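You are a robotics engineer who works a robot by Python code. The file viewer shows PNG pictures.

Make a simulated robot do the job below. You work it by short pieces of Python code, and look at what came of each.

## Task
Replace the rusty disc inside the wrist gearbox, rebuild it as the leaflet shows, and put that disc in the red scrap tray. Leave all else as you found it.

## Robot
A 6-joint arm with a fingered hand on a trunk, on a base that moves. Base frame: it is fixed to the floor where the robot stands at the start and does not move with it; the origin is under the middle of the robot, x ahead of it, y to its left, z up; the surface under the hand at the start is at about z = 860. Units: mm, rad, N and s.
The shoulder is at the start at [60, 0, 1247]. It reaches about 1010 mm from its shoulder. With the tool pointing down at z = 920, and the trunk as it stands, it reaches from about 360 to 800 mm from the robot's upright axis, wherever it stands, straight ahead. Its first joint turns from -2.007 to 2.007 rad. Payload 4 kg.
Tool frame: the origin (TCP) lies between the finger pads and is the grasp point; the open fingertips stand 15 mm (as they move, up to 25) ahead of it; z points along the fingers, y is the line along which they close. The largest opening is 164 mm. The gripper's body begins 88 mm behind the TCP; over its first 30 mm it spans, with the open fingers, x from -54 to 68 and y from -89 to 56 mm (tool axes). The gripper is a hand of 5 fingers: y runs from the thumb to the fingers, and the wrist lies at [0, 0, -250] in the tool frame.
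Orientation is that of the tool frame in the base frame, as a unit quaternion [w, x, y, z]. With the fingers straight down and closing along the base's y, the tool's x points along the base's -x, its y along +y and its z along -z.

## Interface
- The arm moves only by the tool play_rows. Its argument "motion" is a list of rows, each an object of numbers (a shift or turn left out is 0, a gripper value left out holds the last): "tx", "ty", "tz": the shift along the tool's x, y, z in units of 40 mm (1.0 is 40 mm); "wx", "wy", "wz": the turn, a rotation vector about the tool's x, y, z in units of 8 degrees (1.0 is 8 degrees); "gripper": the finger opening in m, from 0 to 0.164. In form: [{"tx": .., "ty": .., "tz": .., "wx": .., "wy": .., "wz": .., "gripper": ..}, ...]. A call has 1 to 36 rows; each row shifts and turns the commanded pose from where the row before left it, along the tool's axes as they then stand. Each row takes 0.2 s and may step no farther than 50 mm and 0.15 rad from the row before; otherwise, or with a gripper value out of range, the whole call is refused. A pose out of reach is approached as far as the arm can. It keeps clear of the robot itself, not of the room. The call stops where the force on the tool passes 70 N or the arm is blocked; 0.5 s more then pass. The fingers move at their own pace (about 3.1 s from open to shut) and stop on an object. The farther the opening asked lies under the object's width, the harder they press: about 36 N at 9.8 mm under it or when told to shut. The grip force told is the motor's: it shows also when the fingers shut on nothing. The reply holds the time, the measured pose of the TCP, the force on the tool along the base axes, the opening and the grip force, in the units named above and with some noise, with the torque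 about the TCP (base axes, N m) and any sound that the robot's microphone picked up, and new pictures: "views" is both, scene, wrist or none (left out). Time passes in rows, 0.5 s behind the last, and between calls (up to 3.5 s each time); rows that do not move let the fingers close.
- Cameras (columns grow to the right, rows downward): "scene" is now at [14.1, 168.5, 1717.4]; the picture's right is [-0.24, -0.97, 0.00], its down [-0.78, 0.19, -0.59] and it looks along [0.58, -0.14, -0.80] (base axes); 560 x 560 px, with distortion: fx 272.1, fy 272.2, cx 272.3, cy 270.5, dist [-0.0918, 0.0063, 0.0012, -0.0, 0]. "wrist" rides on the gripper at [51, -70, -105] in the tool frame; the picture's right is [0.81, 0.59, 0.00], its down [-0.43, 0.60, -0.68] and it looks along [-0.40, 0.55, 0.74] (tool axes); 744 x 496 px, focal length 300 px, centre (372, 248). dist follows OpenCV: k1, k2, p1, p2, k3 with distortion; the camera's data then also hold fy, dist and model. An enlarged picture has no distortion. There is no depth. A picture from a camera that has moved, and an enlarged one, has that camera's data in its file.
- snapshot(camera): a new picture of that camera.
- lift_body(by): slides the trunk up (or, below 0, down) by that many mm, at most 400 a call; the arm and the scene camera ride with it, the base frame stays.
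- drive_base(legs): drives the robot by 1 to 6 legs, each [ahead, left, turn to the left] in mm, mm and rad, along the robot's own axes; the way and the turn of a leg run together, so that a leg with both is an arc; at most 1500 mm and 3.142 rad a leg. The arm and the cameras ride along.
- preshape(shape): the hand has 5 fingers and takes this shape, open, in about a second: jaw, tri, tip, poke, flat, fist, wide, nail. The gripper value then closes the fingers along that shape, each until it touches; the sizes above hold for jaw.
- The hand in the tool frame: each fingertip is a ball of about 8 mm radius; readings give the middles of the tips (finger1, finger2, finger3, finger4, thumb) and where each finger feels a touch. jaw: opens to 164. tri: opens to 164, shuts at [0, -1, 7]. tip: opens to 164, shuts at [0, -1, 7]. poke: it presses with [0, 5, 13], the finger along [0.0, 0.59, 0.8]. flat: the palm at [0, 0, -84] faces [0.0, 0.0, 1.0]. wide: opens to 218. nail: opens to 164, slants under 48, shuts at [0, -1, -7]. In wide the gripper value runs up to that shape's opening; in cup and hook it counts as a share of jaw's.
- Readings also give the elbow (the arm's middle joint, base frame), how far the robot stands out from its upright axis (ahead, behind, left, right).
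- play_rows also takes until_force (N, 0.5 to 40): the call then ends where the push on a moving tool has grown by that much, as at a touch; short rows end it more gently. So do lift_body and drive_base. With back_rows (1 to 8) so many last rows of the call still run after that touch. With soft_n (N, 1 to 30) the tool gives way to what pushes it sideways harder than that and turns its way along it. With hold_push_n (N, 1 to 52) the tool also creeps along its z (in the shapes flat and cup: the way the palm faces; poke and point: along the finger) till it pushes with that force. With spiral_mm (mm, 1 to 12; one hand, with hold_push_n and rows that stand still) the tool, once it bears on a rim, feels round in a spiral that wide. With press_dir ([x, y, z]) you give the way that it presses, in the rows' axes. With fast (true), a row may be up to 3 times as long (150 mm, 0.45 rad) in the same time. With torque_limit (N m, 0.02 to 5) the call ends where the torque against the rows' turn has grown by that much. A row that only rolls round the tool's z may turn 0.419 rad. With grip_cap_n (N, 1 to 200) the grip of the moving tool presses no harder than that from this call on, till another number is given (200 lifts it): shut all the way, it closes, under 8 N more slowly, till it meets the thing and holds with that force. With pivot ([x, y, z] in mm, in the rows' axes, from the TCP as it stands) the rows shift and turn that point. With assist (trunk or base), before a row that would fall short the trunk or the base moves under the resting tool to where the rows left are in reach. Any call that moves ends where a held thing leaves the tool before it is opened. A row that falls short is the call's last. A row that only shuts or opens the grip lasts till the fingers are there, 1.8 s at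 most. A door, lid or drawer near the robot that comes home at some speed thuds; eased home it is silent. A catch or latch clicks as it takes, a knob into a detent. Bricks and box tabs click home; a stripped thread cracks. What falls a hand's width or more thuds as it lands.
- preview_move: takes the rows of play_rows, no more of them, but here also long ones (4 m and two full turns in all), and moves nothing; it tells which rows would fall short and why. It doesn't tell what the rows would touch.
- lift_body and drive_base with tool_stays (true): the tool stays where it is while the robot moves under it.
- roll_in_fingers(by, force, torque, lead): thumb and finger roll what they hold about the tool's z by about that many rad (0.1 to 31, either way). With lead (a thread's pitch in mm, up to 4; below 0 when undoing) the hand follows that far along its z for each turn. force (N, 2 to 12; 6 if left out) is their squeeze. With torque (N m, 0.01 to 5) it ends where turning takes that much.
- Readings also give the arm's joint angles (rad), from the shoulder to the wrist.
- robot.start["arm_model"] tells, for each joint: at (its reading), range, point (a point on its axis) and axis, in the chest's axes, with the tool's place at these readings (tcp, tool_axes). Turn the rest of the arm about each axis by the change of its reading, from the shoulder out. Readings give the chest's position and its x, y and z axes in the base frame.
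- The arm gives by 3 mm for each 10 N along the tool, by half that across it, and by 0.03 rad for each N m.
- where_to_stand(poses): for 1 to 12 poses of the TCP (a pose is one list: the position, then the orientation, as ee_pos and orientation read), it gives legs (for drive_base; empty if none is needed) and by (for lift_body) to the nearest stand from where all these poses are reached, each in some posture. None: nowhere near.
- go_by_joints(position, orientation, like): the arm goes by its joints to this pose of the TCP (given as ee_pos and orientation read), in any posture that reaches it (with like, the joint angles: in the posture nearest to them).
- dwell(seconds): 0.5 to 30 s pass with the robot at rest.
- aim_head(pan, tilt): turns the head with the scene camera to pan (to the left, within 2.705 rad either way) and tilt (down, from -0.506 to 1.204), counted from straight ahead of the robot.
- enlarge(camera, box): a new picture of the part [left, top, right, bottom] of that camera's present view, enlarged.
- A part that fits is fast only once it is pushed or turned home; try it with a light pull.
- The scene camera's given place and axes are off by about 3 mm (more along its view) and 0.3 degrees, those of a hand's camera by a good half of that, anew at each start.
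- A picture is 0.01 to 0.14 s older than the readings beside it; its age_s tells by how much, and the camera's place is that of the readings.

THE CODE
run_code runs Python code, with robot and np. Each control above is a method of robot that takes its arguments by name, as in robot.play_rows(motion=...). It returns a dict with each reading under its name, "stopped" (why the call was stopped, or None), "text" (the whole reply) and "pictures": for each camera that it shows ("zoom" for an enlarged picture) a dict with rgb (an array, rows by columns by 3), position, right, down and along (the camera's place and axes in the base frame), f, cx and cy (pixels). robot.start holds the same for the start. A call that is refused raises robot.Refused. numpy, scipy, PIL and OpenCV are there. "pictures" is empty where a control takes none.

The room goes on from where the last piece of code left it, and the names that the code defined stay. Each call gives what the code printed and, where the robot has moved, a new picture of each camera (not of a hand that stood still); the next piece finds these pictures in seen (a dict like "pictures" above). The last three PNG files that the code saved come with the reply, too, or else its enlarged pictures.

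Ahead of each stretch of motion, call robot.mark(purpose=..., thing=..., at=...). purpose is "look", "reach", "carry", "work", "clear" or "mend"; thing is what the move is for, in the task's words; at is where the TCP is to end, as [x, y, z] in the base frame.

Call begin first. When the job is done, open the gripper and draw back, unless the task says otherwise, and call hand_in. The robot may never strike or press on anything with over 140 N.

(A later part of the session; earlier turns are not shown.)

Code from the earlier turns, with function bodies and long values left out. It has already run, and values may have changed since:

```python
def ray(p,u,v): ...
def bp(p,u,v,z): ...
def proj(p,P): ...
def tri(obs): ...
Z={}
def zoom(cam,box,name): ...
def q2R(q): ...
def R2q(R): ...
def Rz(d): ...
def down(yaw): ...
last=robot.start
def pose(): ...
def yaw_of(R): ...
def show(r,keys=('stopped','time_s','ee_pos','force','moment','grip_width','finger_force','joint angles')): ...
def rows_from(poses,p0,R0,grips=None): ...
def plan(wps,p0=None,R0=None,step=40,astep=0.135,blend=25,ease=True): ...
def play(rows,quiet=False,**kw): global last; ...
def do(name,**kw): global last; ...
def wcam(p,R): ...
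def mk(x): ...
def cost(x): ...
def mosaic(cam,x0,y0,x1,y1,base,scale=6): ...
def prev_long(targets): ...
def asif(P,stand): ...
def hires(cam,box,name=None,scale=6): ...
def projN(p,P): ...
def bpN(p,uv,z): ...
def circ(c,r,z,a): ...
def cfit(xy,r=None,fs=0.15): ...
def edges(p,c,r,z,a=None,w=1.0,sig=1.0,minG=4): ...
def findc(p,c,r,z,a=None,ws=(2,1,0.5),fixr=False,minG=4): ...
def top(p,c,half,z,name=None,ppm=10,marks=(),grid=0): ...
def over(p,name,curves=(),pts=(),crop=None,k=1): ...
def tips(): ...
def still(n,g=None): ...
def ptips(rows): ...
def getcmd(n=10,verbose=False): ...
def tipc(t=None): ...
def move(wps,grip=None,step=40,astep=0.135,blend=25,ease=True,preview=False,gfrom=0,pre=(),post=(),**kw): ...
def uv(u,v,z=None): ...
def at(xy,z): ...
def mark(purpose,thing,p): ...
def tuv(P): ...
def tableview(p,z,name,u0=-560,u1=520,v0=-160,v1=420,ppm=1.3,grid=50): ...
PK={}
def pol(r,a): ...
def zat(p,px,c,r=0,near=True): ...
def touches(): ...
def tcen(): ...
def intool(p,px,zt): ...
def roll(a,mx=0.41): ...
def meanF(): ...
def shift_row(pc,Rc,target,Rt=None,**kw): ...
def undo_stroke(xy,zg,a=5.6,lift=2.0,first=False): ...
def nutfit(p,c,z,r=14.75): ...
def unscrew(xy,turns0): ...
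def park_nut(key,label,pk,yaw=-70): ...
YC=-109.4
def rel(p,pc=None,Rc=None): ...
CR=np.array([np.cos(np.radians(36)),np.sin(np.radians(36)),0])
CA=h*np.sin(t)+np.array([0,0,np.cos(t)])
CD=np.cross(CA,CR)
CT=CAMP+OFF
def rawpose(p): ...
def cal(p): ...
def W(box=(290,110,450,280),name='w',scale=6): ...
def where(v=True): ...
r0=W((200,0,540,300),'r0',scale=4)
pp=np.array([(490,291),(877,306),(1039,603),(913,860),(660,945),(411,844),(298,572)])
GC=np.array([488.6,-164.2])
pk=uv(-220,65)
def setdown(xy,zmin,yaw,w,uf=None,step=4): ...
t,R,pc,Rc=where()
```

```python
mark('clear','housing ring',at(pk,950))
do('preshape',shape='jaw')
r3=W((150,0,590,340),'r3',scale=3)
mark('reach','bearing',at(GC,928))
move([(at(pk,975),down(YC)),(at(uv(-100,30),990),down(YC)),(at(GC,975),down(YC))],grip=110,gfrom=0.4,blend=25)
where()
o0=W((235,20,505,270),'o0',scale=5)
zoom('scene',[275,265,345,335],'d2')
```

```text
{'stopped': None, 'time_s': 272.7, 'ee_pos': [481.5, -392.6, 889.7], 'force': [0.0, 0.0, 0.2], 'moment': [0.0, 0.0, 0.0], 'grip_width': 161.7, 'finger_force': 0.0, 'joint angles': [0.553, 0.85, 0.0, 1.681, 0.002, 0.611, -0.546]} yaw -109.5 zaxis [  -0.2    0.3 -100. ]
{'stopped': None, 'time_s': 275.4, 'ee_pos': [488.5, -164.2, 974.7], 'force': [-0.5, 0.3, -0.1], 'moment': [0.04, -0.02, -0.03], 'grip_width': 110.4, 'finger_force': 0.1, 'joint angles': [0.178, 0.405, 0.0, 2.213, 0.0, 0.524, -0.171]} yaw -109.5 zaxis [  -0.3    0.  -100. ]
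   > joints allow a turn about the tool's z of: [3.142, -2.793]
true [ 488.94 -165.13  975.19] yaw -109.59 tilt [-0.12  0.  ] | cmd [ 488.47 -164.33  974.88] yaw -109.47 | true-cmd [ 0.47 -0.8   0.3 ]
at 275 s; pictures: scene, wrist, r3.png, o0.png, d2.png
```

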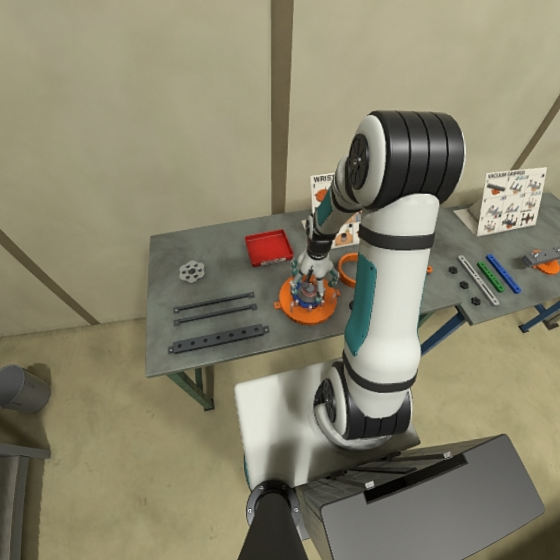

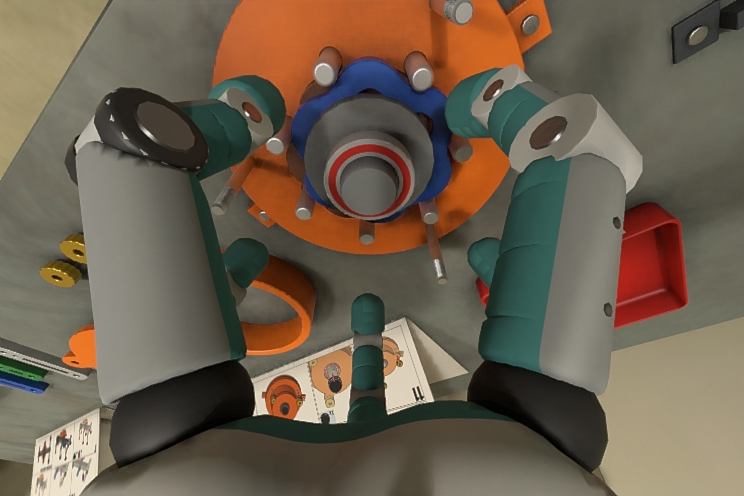

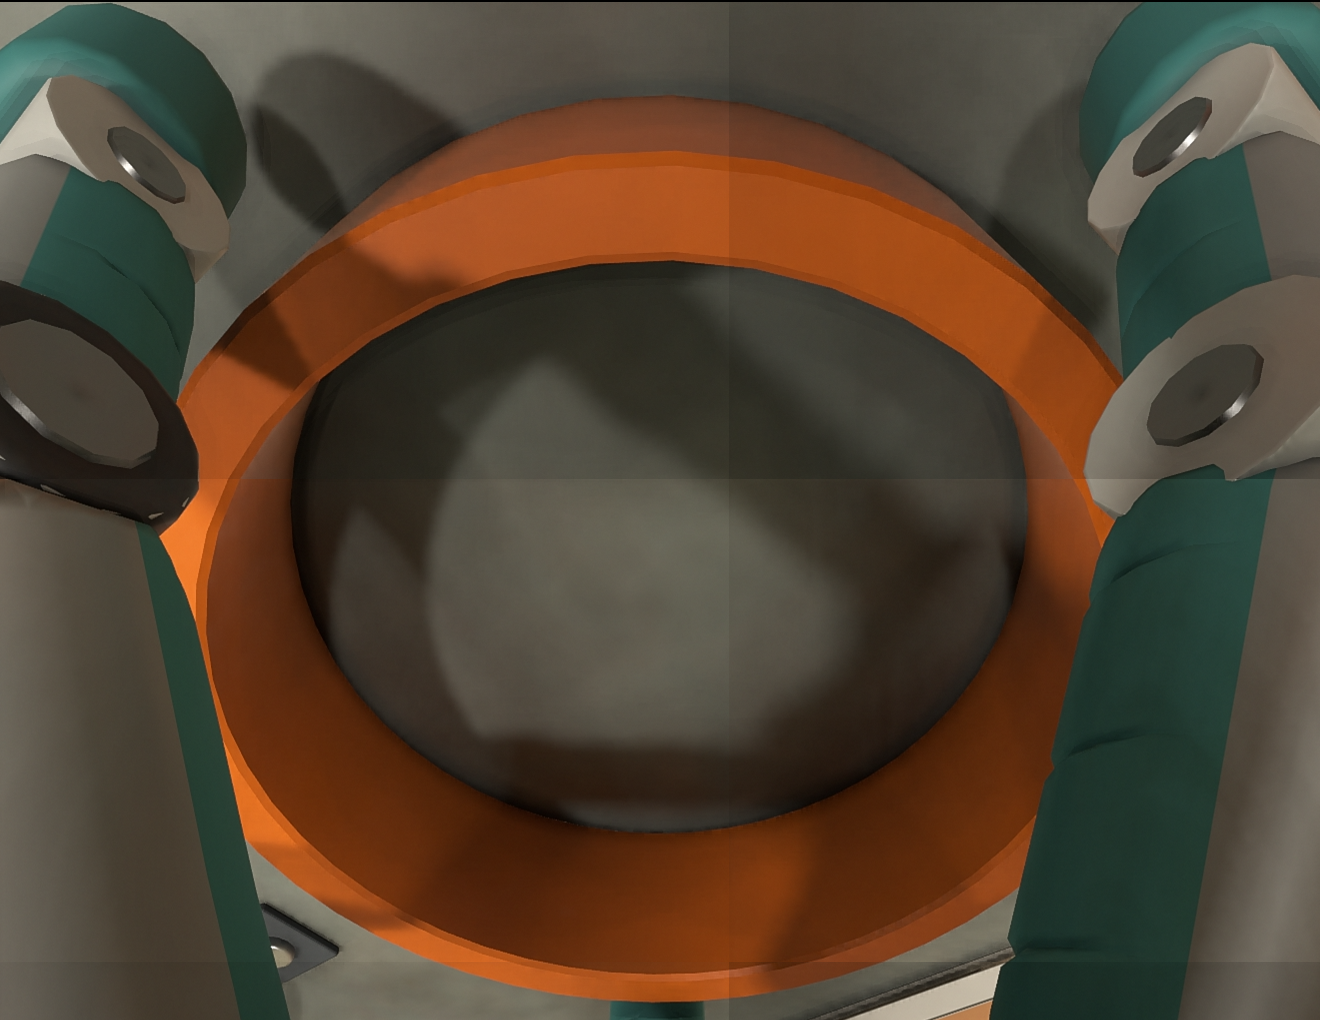

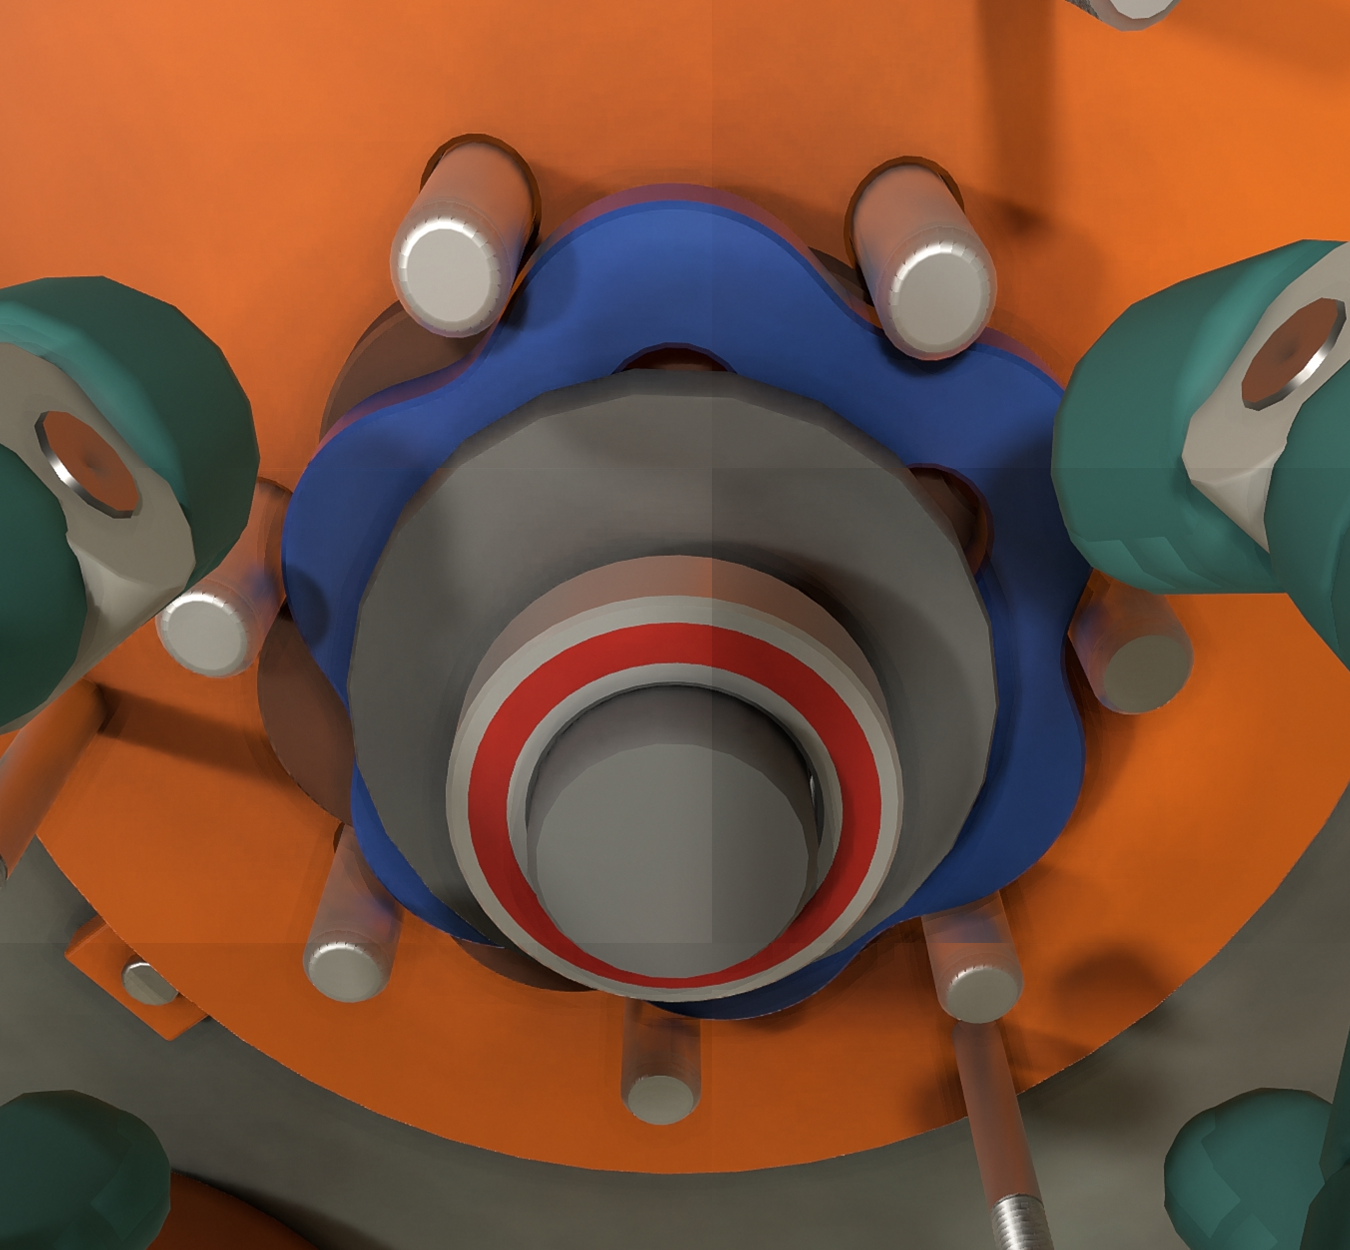

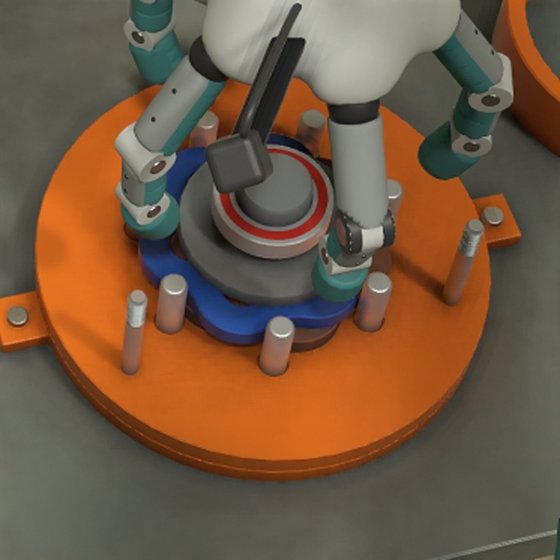

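```python
def circ_z(p,c,r,zs,a=None,ws=(2,1,0.5),minG=2):
    """find the height at which the fitted circle is centred on c (along the view)"""
    x,uvv,q=findc(p,c,r,zs,a=a,ws=ws,minG=minG)
    d=(np.array(c)-p['position'][:2]);d/=np.linalg.norm(d)
    k=((np.array(c)-p['position'][:2])@d)/((x[:2]-p['position'][:2])@d)
    z=p['position'][2]-(p['position'][2]-zs)*k
    x2,res=cfit(bpN(p,uvv,z)[:,:2]);return round(z,2),x2,q
pp=np.array([(447,267),(940,297),(1143,669),(982,992),(661,1097),(346,969),(204,629)])
x,res=cfit(bpN(o0,pp,912)[:,:2],fs=1);print('pins',x,res);c=x[:2]
print('base',circ_z(o0,c,100,883,ws=(3,2,1,.5)))
print('red',circ_z(o0,c,23.7,928.5))
print('flange',circ_z(o0,c,39.7,909))
print('bearing',zat(o0,(678,596),c,26.7),zat(o0,(678,555),c,26.7))
print('flange',zat(o0,(678,390),c,40),zat(o0,(678,368),c,40))
print('hub',zat(o0,(676,744),c,16.3),zat(o0,(676,686),c,17))
print('pin holes',zat(o0,(481,196),bpN(o0,(447,267),912)),zat(o0,(904,218),bpN(o0,(940,297),912)))
```

```text
pins [ 489.9  -165.27   57.  ] [ 0.23 -0.09 -0.16  0.13  0.12 -0.2  -0.03]
base (np.float64(880.66), array([ 489.64, -165.45,  102.91]), (48, 48, 0.081))
red (np.float64(929.54), array([ 490.01, -165.2 ,   23.69]), (120, 120, 0.026))
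flange (np.float64(909.01), array([ 489.65, -165.44,   39.97]), (104, 110, 0.145))
bearing 929.9999999999272 919.1499999999371
flange 907.6499999999476 899.6499999999548
hub 941.8499999999165 930.299999999927
pin holes (np.float64(878.599999999974), np.float64(0.014304962024936505)) (np.float64(876.4999999999759), np.float64(0.11733118662526601))
at 275 s; pictures: none, as the robot has not moved
```

```python
move([(at(GC,927.5),down(YC))],grip=68,step=12,post=[{'gripper':0.0},{},{}],grip_cap_n=12)
print(tips(),tcen())
o1=W((235,60,505,310),'o1',scale=4)
mark('carry','bearing',at(uv(215,150),876))
move([(at(GC,934),down(YC))],step=3,post=still(2))
o2=W((235,60,505,310),'o2',scale=4)
```

```text
{'stopped': None, 'time_s': 278.5, 'ee_pos': [488.1, -164.3, 927.9], 'force': [0.7, 2.0, 0.3], 'moment': [-0.01, -0.03, 0.01], 'grip_width': 48.6, 'finger_force': 11.6, 'joint angles': [0.178, 0.525, 0.0, 2.197, 0.002, 0.417, -0.171]} yaw -109.5 zaxis [  -0.3    0.  -100. ]
   > mean force: [1.0, 0.65, -0.03]
   > touch: [[24.0, -8.9, 5.8], [15.4, 21.2, 6.3], [-15.6, 20.4, 5.3], [-23.8, -7.9, 6.3], [0.0, -25.8, 6.6]]
   > joints allow a turn about the tool's z of: [3.142, -2.793]
[[ 30.2  -9.7   6.1]
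 [ 18.7  25.    6. ]
 [-18.2  25.5   6.1]
 [-28.8  -9.6   5.6]
 [ -0.6 -30.7   5.9]] (array([ 0.33,  0.22, 25.68]), np.float64(6.06), 5)
{'stopped': None, 'time_s': 279.8, 'ee_pos': [489.3, -164.6, 932.9], 'force': [-1.3, 1.2, -1.4], 'moment': [0.04, 0.01, -0.01], 'grip_width': 48.6, 'finger_force': 12.0, 'joint angles': [0.176, 0.513, 0.0, 2.197, 0.002, 0.431, -0.171]} yaw -109.5 zaxis [  -0.3    0.  -100. ]
   > mean force: [-1.14, 0.84, -1.97]
   > touch: [[25.4, -9.0, 6.3], [15.1, 21.1, 6.2], [-15.3, 20.3, 5.7], [-24.5, -8.0, 6.3], [-0.4, -25.9, 6.3]]
   > joints allow a turn about the tool's z of: [3.142, -2.793]
at 280 s; pictures: scene, wrist, o1.png, o2.png
```

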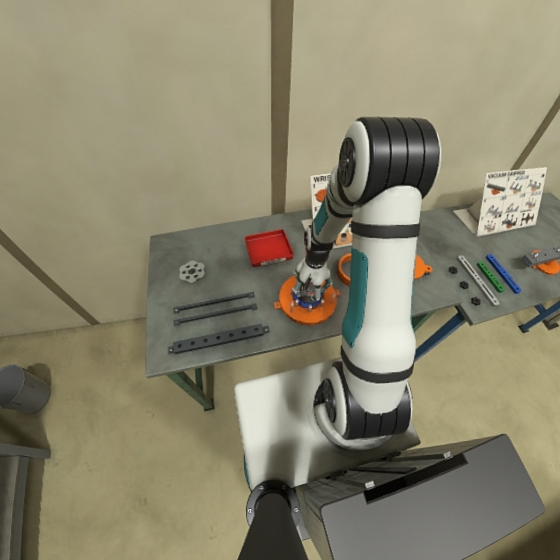

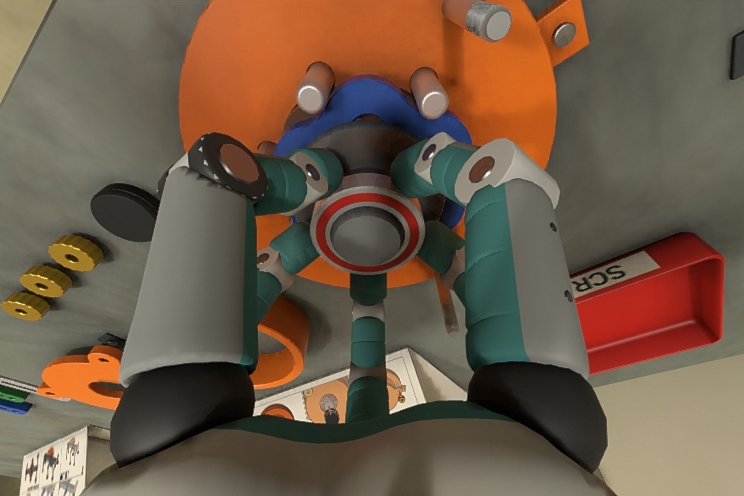

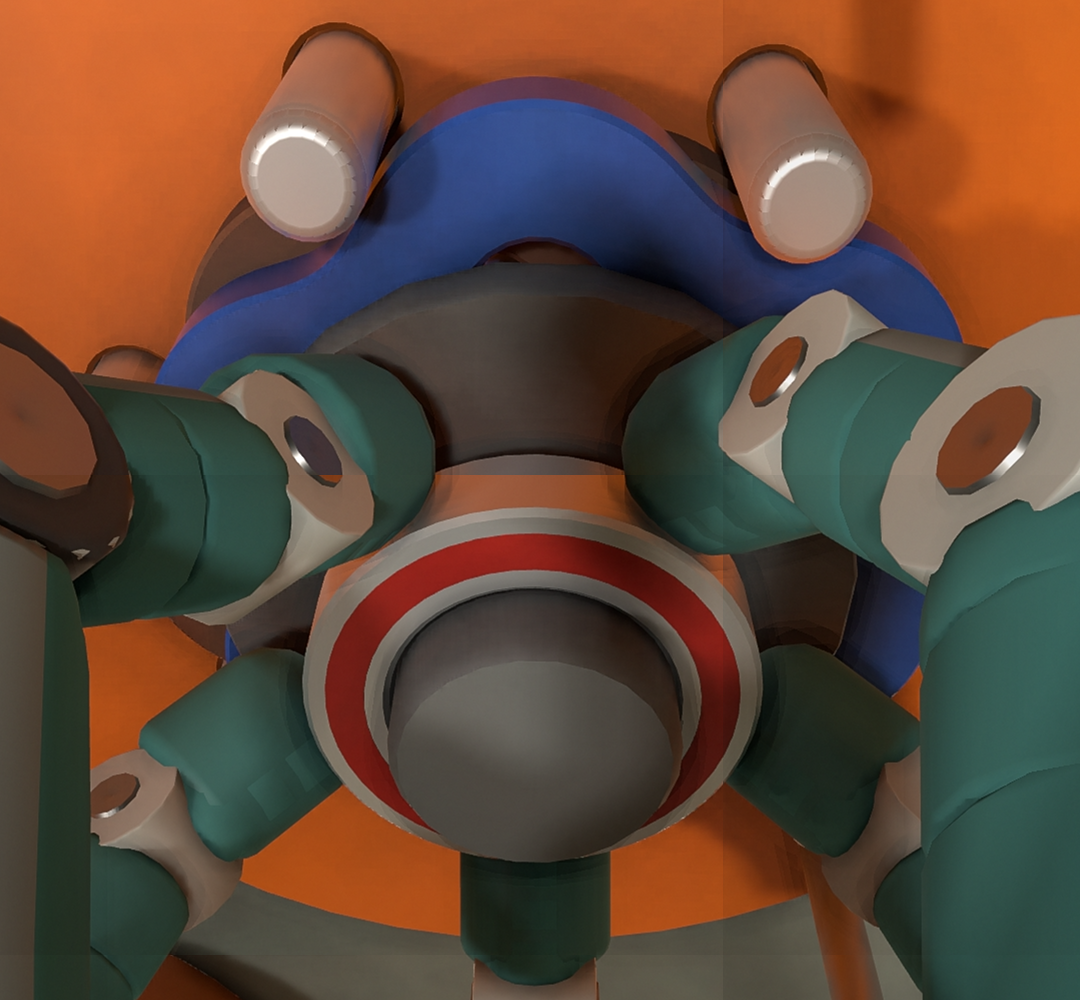

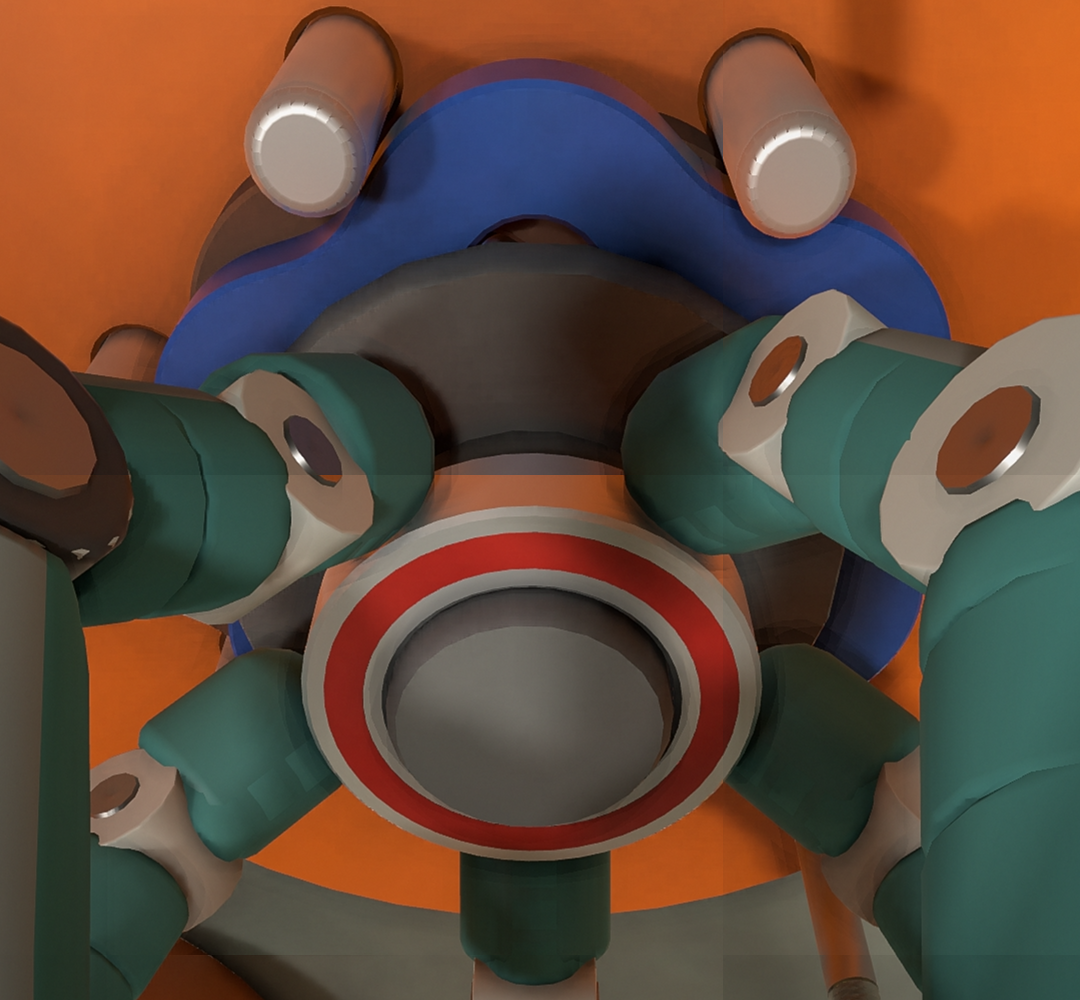

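```python
pk=uv(135,122)
mark('carry','bearing',at(pk,876))
move([(at(GC,953),down(YC))],step=8,quiet=True,ease=False)
move([(at(GC,975),down(YC)),(at(pk,972),down(YC)),(at(pk,884),down(YC))],step=35,blend=15)
move([(at(pk,872),down(YC))],step=3,until_force=2)
t,R,pc,Rc=where();PK['bearing']=(pc,YC)
mark('clear','bearing',at(pk,930))
play([{'gripper':0.066},{}])
b1=W((270,120,470,310),'b1',scale=4)
```

```text
{'stopped': None, 'time_s': 283.3, 'ee_pos': [651.1, -76.1, 883.5], 'force': [0.0, 0.6, -0.1], 'moment': [-0.02, 0.04, 0.0], 'grip_width': 48.7, 'finger_force': 11.9, 'joint angles': [-0.12, 0.824, 0.0, 1.761, 0.0, 0.555, 0.127]} yaw -109.5 zaxis [  -0.3    0.  -100. ]
   > touch: [[24.9, -8.4, 5.3], [15.1, 19.4, 6.2], [-13.5, 20.5, 5.9], [-23.7, -8.7, 6.3], [0.7, -25.6, 6.0]]
   > joints allow a turn about the tool's z of: [2.793, -3.142]
{'stopped': "stopped in row 6: the force on the tool changed by as much as was asked; the commanded pose now lies on the row's line, as far along as the tool got", 'time_s': 285.1, 'ee_pos': [650.4, -75.9, 875.3], 'force': [0.0, -0.3, 0.0], 'moment': [-0.01, 0.0, 0.01], 'grip_width': 48.9, 'finger_force': 11.8, 'joint angles': [-0.12, 0.841, 0.0, 1.756, 0.002, 0.541, 0.127]} yaw -109.5 zaxis [  -0.3    0.  -100. ]
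   > touch: [[24.7, -8.3, 5.7], [14.5, 21.1, 6.7], [-15.5, 20.2, 6.1], [-24.3, -9.0, 6.2], [0.2, -25.8, 5.4]]
   > joints allow a turn about the tool's z of: [2.793, -3.142]
   > stopped in row 6: the force on the tool changed by as much as was asked; the commanded pose now lies on the row's line, as far along as the tool got
true [648.43 -74.79 875.1 ] yaw -109.68 tilt [0.07 0.12] | cmd [649.82 -76.29 875.13] yaw -109.45 | true-cmd [-1.4   1.51 -0.03]
{'stopped': None, 'time_s': 286.9, 'ee_pos': [650.4, -75.6, 875.8], 'force': [-0.4, 1.6, 1.1], 'moment': [0.06, -0.01, 0.0], 'grip_width': 66.8, 'finger_force': 0.1, 'joint angles': [-0.119, 0.841, 0.0, 1.758, 0.003, 0.543, 0.124]} yaw -109.5 zaxis [  -0.3    0.  -100. ]
   > mean force: [-0.08, -0.04, 0.81]
   > touch: [[38.8, -12.7, 16.1], -, -, -, -]
   > joints allow a turn about the tool's z of: [2.793, -3.142]
at 287 s; pictures: scene, wrist, b1.png
```

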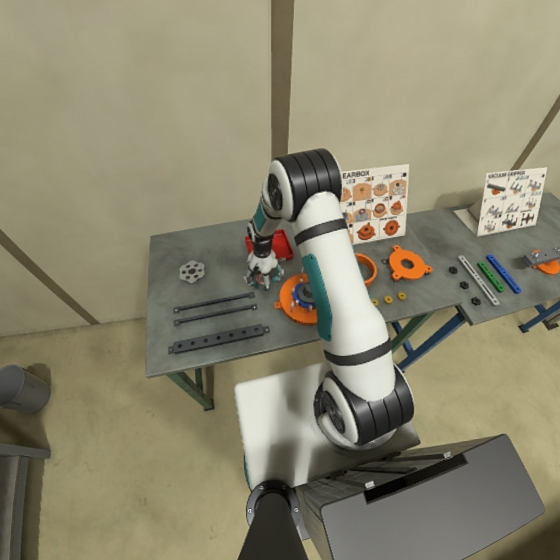

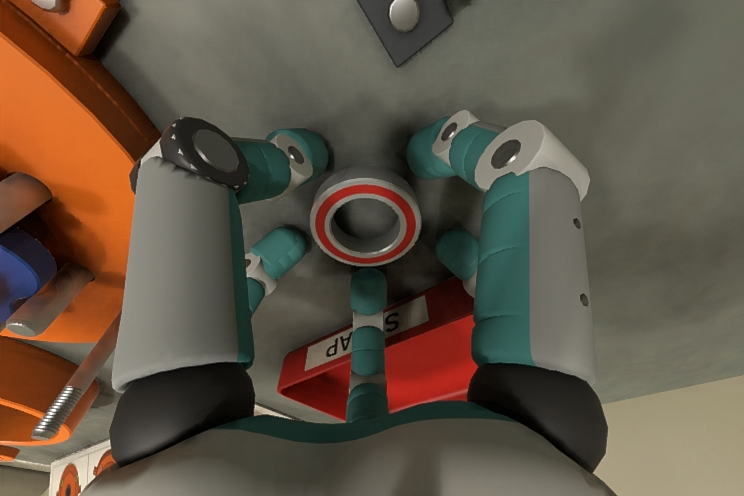

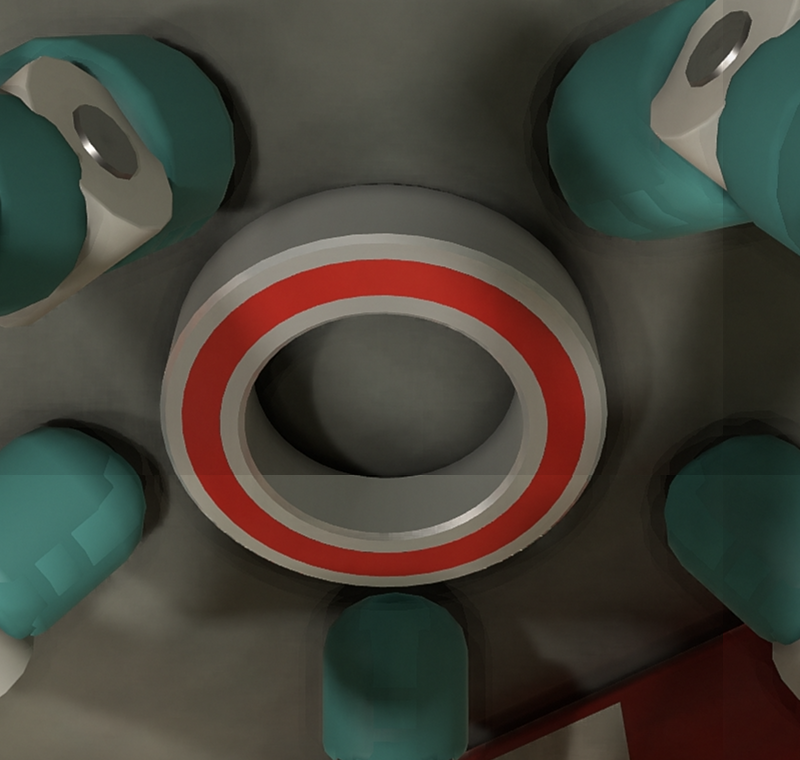

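```python
mark('reach','output flange',at(GC,935))
move([(at(pk,972),down(YC)),(at(GC,978),down(YC)),(at(GC,935),down(YC))],grip=46,gfrom=0.4,blend=15,post=[{'gripper':0.0},{},{}],grip_cap_n=15)
print(tips(),tcen())
o3=W((235,60,505,310),'o3',scale=4)
mark('carry','output flange',at(uv(240,150),913))
move([(at(GC,943),down(YC))],step=4,post=still(2))
o4=W((235,60,505,310),'o4',scale=4)
```

```text
{'stopped': None, 'time_s': 290.7, 'ee_pos': [488.1, -162.3, 935.1], 'force': [-0.1, 0.1, 0.9], 'moment': [0.03, 0.05, -0.04], 'grip_width': 26.4, 'finger_force': 10.5, 'joint angles': [0.173, 0.506, 0.0, 2.203, 0.0, 0.433, -0.164]} yaw -109.6 zaxis [  -0.3    0.  -100. ]
   > mean force: [0.0, -0.08, 0.21]
   > touch: [[12.8, -4.7, 7.5], [8.1, 13.1, 6.1], [-9.3, 13.1, 6.6], [-16.4, -4.7, 7.4], [-1.0, -15.5, 6.1]]
   > joints allow a turn about the tool's z of: [3.142, -2.793]
[[ 16.7  -6.1   6.7]
 [ 12.3  17.    5.8]
 [-13.1  18.3   6.3]
 [-21.2  -6.6   7.1]
 [  0.  -20.1   6.4]] (array([-1.52,  0.15, 15.52]), np.float64(6.74), 5)
{'stopped': None, 'time_s': 292.0, 'ee_pos': [489.1, -164.0, 944.8], 'force': [1.0, 0.5, -5.4], 'moment': [0.01, 0.01, -0.01], 'grip_width': 25.5, 'finger_force': 15.0, 'joint angles': [0.176, 0.483, 0.0, 2.204, 0.003, 0.454, -0.171]} yaw -109.6 zaxis [  -0.3    0.  -100. ]
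   > mean force: [-0.02, 0.41, -5.18]
   > touch: [[13.4, -4.9, 5.4], [7.6, 12.5, 7.0], [-9.8, 14.2, 4.9], [-15.7, -4.9, 6.3], [-0.6, -14.9, 4.7]]
   > joints allow a turn about the tool's z of: [3.142, -2.793]
at 292 s; pictures: scene, wrist, o3.png, o4.png
```

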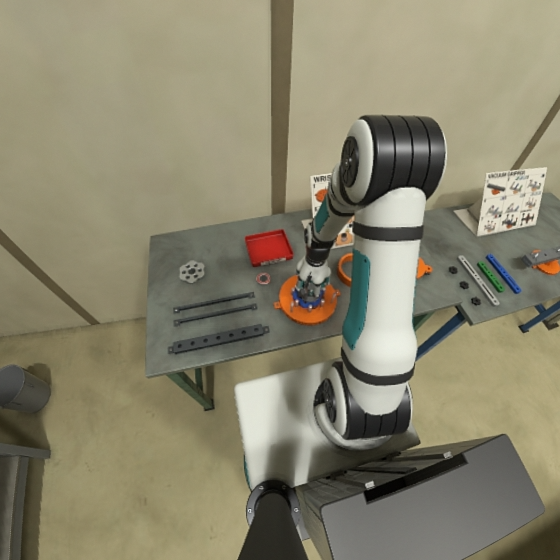

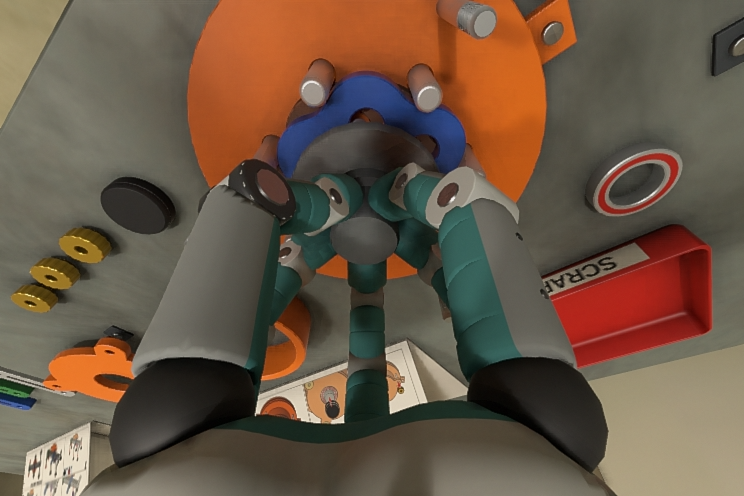

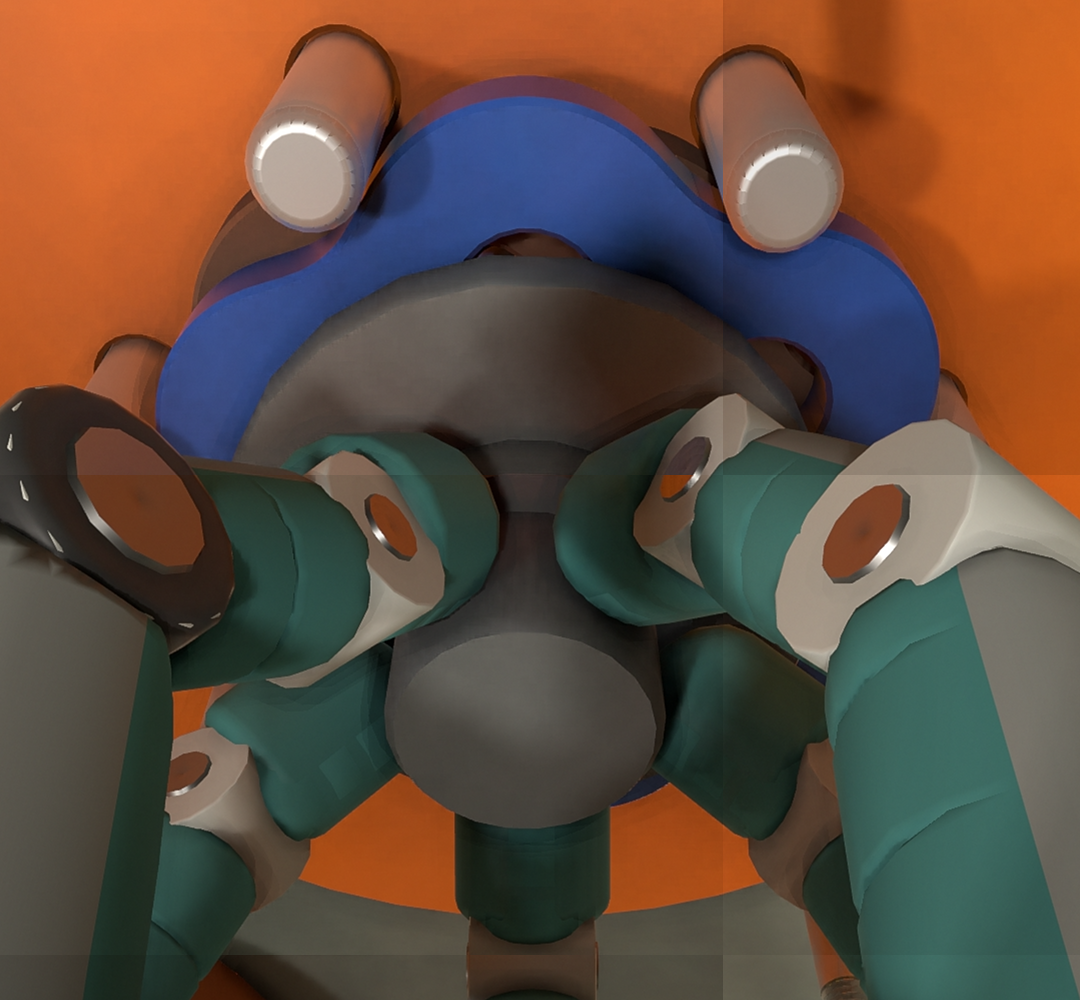

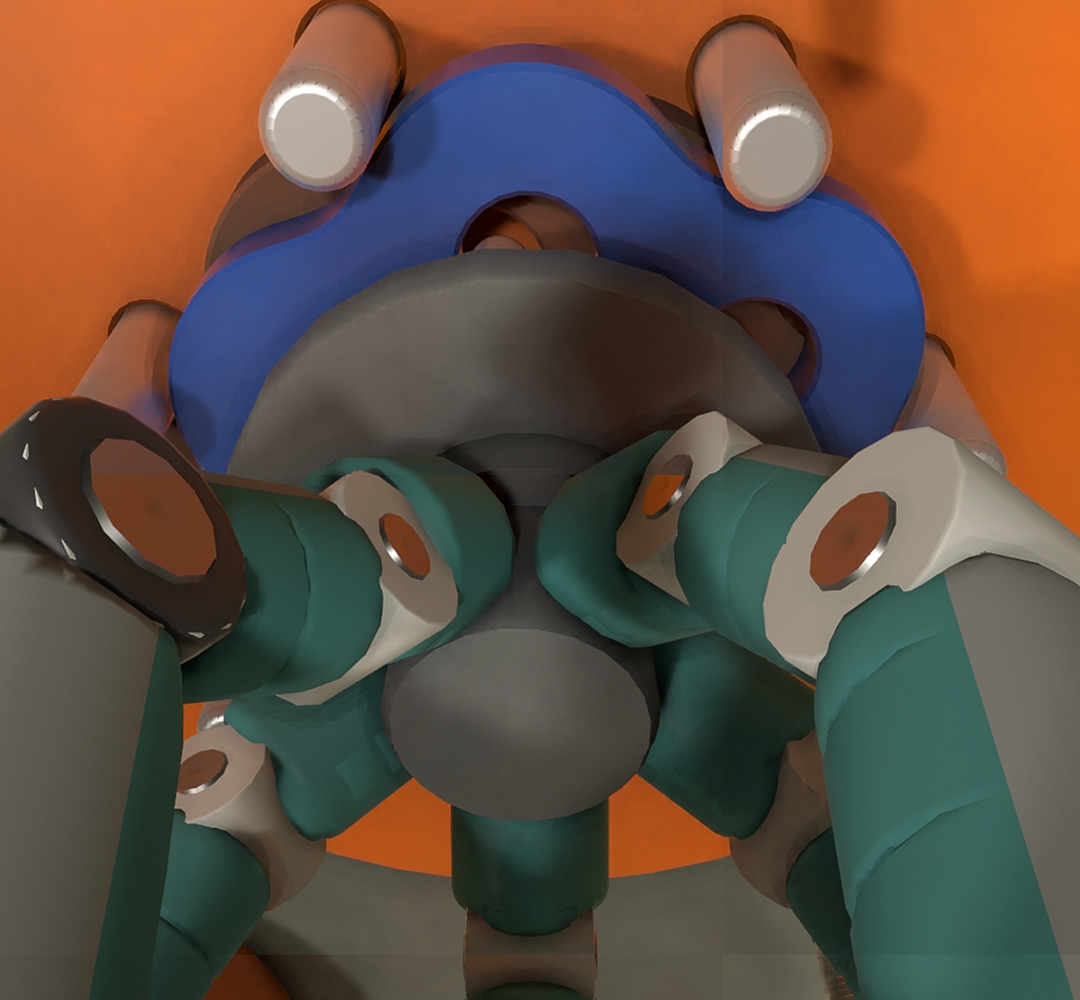

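```python
pk=uv(243,148)
move([(at(GC,962),down(YC))],step=8,quiet=True,ease=False)
o5=W((235,40,505,290),'o5',scale=4)
move([(at(GC,1000),down(YC)),(at(pk,995),down(YC)),(at(pk,925),down(YC))],step=32,blend=15)
setdown(pk,905,YC,5.2)
t,R,pc,Rc=where();PK['output']=(pc,YC)
o6=W((235,60,505,310),'o6',scale=4)
zoom('scene',[272,262,342,332],'d2')
```

```text
{'stopped': None, 'time_s': 296.1, 'ee_pos': [710.9, 17.6, 924.5], 'force': [0.2, 0.1, -5.5], 'moment': [0.05, -0.01, -0.03], 'grip_width': 25.6, 'finger_force': 14.8, 'joint angles': [-0.298, 0.829, 0.0, 1.6, 0.002, 0.71, 0.305]} yaw -109.5 zaxis [  -0.3    0.  -100. ]
   > touch: [[13.1, -3.6, 5.3], [8.5, 12.9, 7.4], [-9.9, 13.8, 5.3], [-16.3, -4.8, 5.8], [-1.1, -14.3, 5.5]]
   > joints allow a turn about the tool's z of: [2.618, -3.316]
{'stopped': "stopped in row 6: the force on the tool changed by as much as was asked; the commanded pose now lies on the row's line, as far along as the tool got", 'time_s': 297.9, 'ee_pos': [710.2, 19.5, 912.0], 'force': [0.3, 0.6, -4.6], 'moment': [-0.09, -0.01, 0.03], 'grip_width': 25.6, 'finger_force': 15.2, 'joint angles': [-0.302, 0.85, 0.0, 1.599, -0.002, 0.693, 0.311]} yaw -109.5 zaxis [  -0.4   -0.1 -100. ]
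   > touch: [[13.2, -3.9, 4.8], [7.5, 12.8, 6.0], [-9.4, 14.0, 6.1], [-16.1, -5.5, 5.0], [-0.6, -15.5, 5.5]]
   > joints allow a turn about the tool's z of: [2.618, -3.316]
   > stopped in row 6: the force on the tool changed by as much as was asked; the commanded pose now lies on the row's line, as far along as the tool got
{'stopped': None, 'time_s': 298.5, 'ee_pos': [708.7, 17.7, 912.9], 'force': [-0.3, 1.4, -0.1], 'moment': [-0.09, -0.01, -0.01], 'grip_width': 25.6, 'finger_force': 15.1, 'joint angles': [-0.3, 0.852, 0.0, 1.597, -0.002, 0.691, 0.309]} yaw -109.5 zaxis [  -0.2   -0.1 -100. ]
   > mean force: [-0.16, 1.37, -1.08]
   > touch: [[13.1, -4.2, 5.1], [7.9, 13.0, 5.8], [-10.1, 14.0, 6.5], [-16.0, -4.5, 6.6], [-1.2, -15.1, 5.0]]
   > joints allow a turn about the tool's z of: [2.618, -3.316]
true [709.39  19.   912.21] yaw -109.53 tilt [-0.24 -0.11] | cmd [709.62  17.07 911.12] yaw -109.40 | true-cmd [-0.23  1.94  1.09]
at 299 s; pictures: scene, wrist, o5.png, o6.png, d2.png
```

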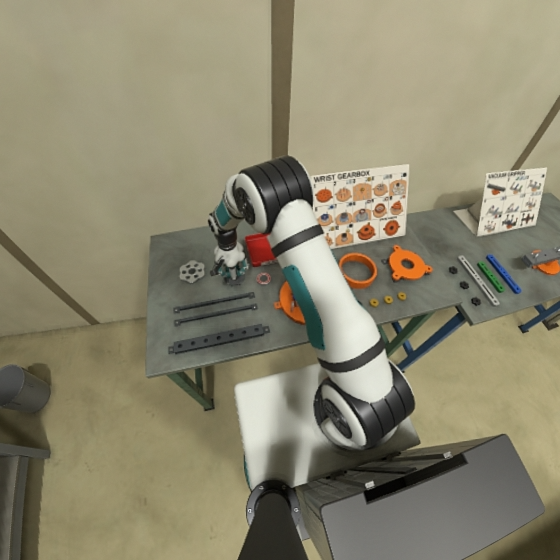

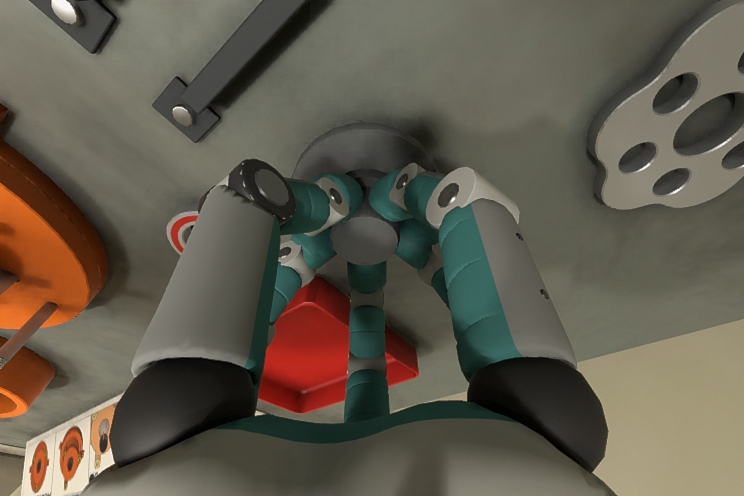

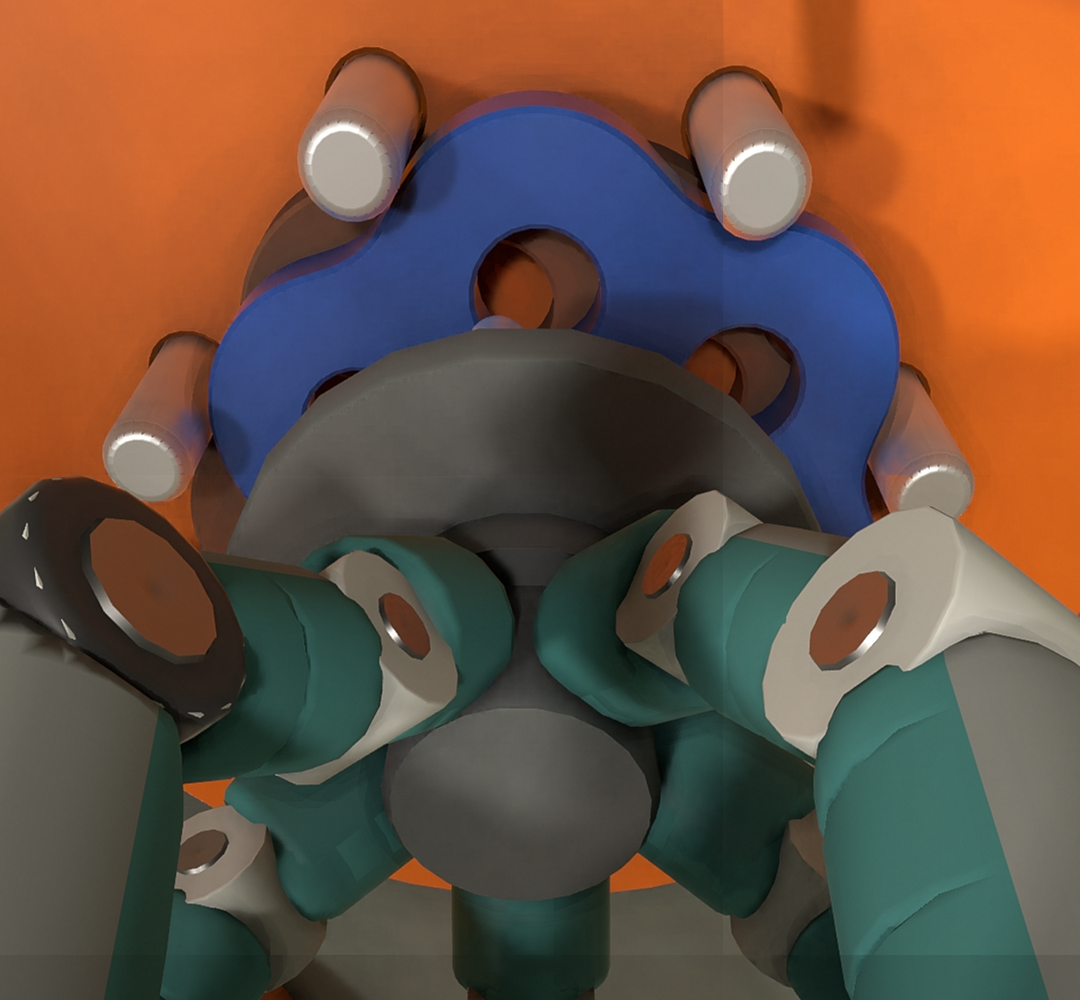

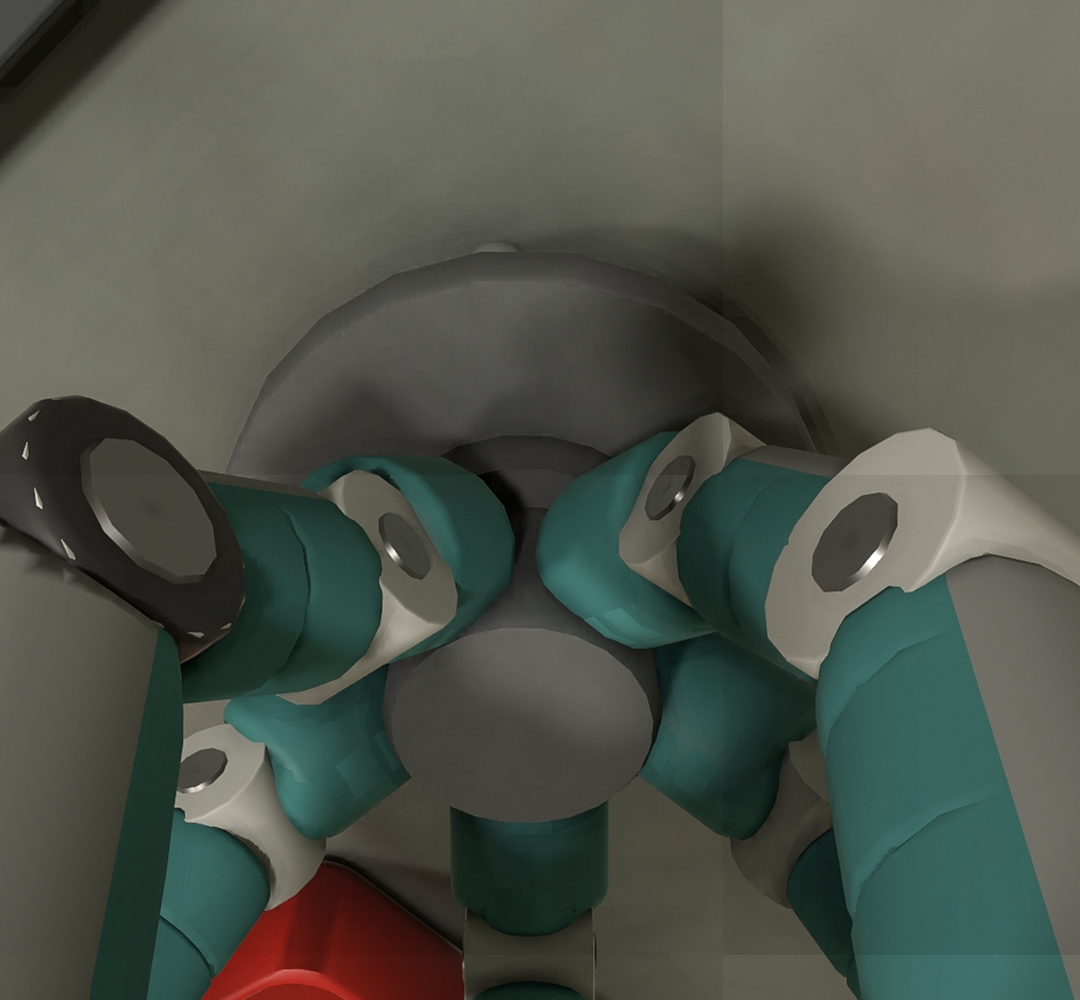

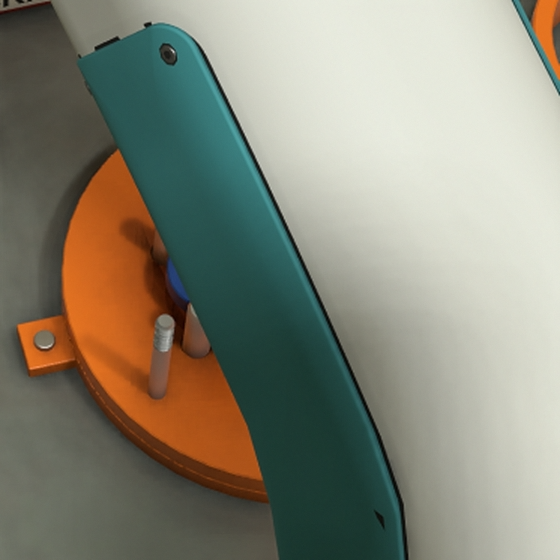

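```python
def on_plane(px,az,w):
    d=CA+(px[0]-372)/299.6*CR+(px[1]-248)/299.6*CD;e=np.array([np.cos(np.radians(az)),np.sin(np.radians(az)),0]);n=np.array([-e[1],e[0],0])
    s=np.sign(CT@n);t=(s*w-CT@n)/(d@n);P=CT+t*d;return np.array([P@e,P[2]])
for nm,pip,dip in ((90,(176,127),(187,44)),(77,(153,122),(217,74)),(63,(157,123),(252,112)),(43,(207,140),(290,150)),(30,(240,161),(312,172)),(20,(274,188),(335,193))):
    print(nm,'PIP',on_plane(pip,-90,12),'DIP',on_plane(dip,-90,10))
for nm,pip,dip in ((115,(625,103),None),(96,(556,128),(553,36)),(90,(549,131),(538,47)),(63,(547,132),(493,90))):
    print('f1',nm,'PIP',on_plane(pip,-18,11),'DIP',None if dip is None else on_plane(dip,-18,9))
print('f3 width',on_plane((350,280),126+90,0) if 0 else 36/299.6*165)
def cyc(e=4.,Rp=57.,rr=6.3,n=720):
    t=np.linspace(0,2*np.pi,n,endpoint=False)
    P=np.c_[Rp*np.cos(t)-e*np.cos(7*t),Rp*np.sin(t)-e*np.sin(7*t)]
    D=np.c_[-Rp*np.sin(t)+7*e*np.sin(7*t),Rp*np.cos(t)-7*e*np.cos(7*t)];D/=np.linalg.norm(D,axis=1)[:,None]
    N=np.c_[D[:,1],-D[:,0]];return P-rr*N,N
def rot2(a): a=np.radians(a);return np.array([[np.cos(a),-np.sin(a)],[np.sin(a),np.cos(a)]])
c=np.array([489.8,-165.35])
for e in (4,):
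    Pb=cyc(e)[0]@rot2(70.6+30).T+c+rot2(70.6)@[e,0];Pl=cyc(e)[0]@rot2(-109.4).T+c+rot2(-109.4)@[e,0]
    over(o0,'o',curves=[np.c_[Pb,np.full(720,899)],np.c_[Pl,np.full(720,889)]])
```

```text
90 PIP [ 75.   -49.51] DIP [ 86.84 -18.35]
77 PIP [ 77.59 -52.77] DIP [ 78.64 -17.81]
63 PIP [ 77.15 -52.27] DIP [ 67.1  -18.38]
43 PIP [ 70.08 -45.97] DIP [ 52.85 -17.56]
30 PIP [ 62.87 -43.53] DIP [ 43.22 -17.01]
20 PIP [ 53.32 -42.27] DIP [ 31.95 -15.27]
f1 115 PIP [ 84.17 -58.1 ] DIP None
f1 96 PIP [ 76.28 -51.18] DIP [ 89.75 -19.53]
f1 90 PIP [ 75.24 -50.42] DIP [ 86.65 -17.55]
f1 63 PIP [ 74.92 -50.23] DIP [ 73.73 -15.06]
f3 width 19.826435246995995
at 299 s; pictures: o.png
```

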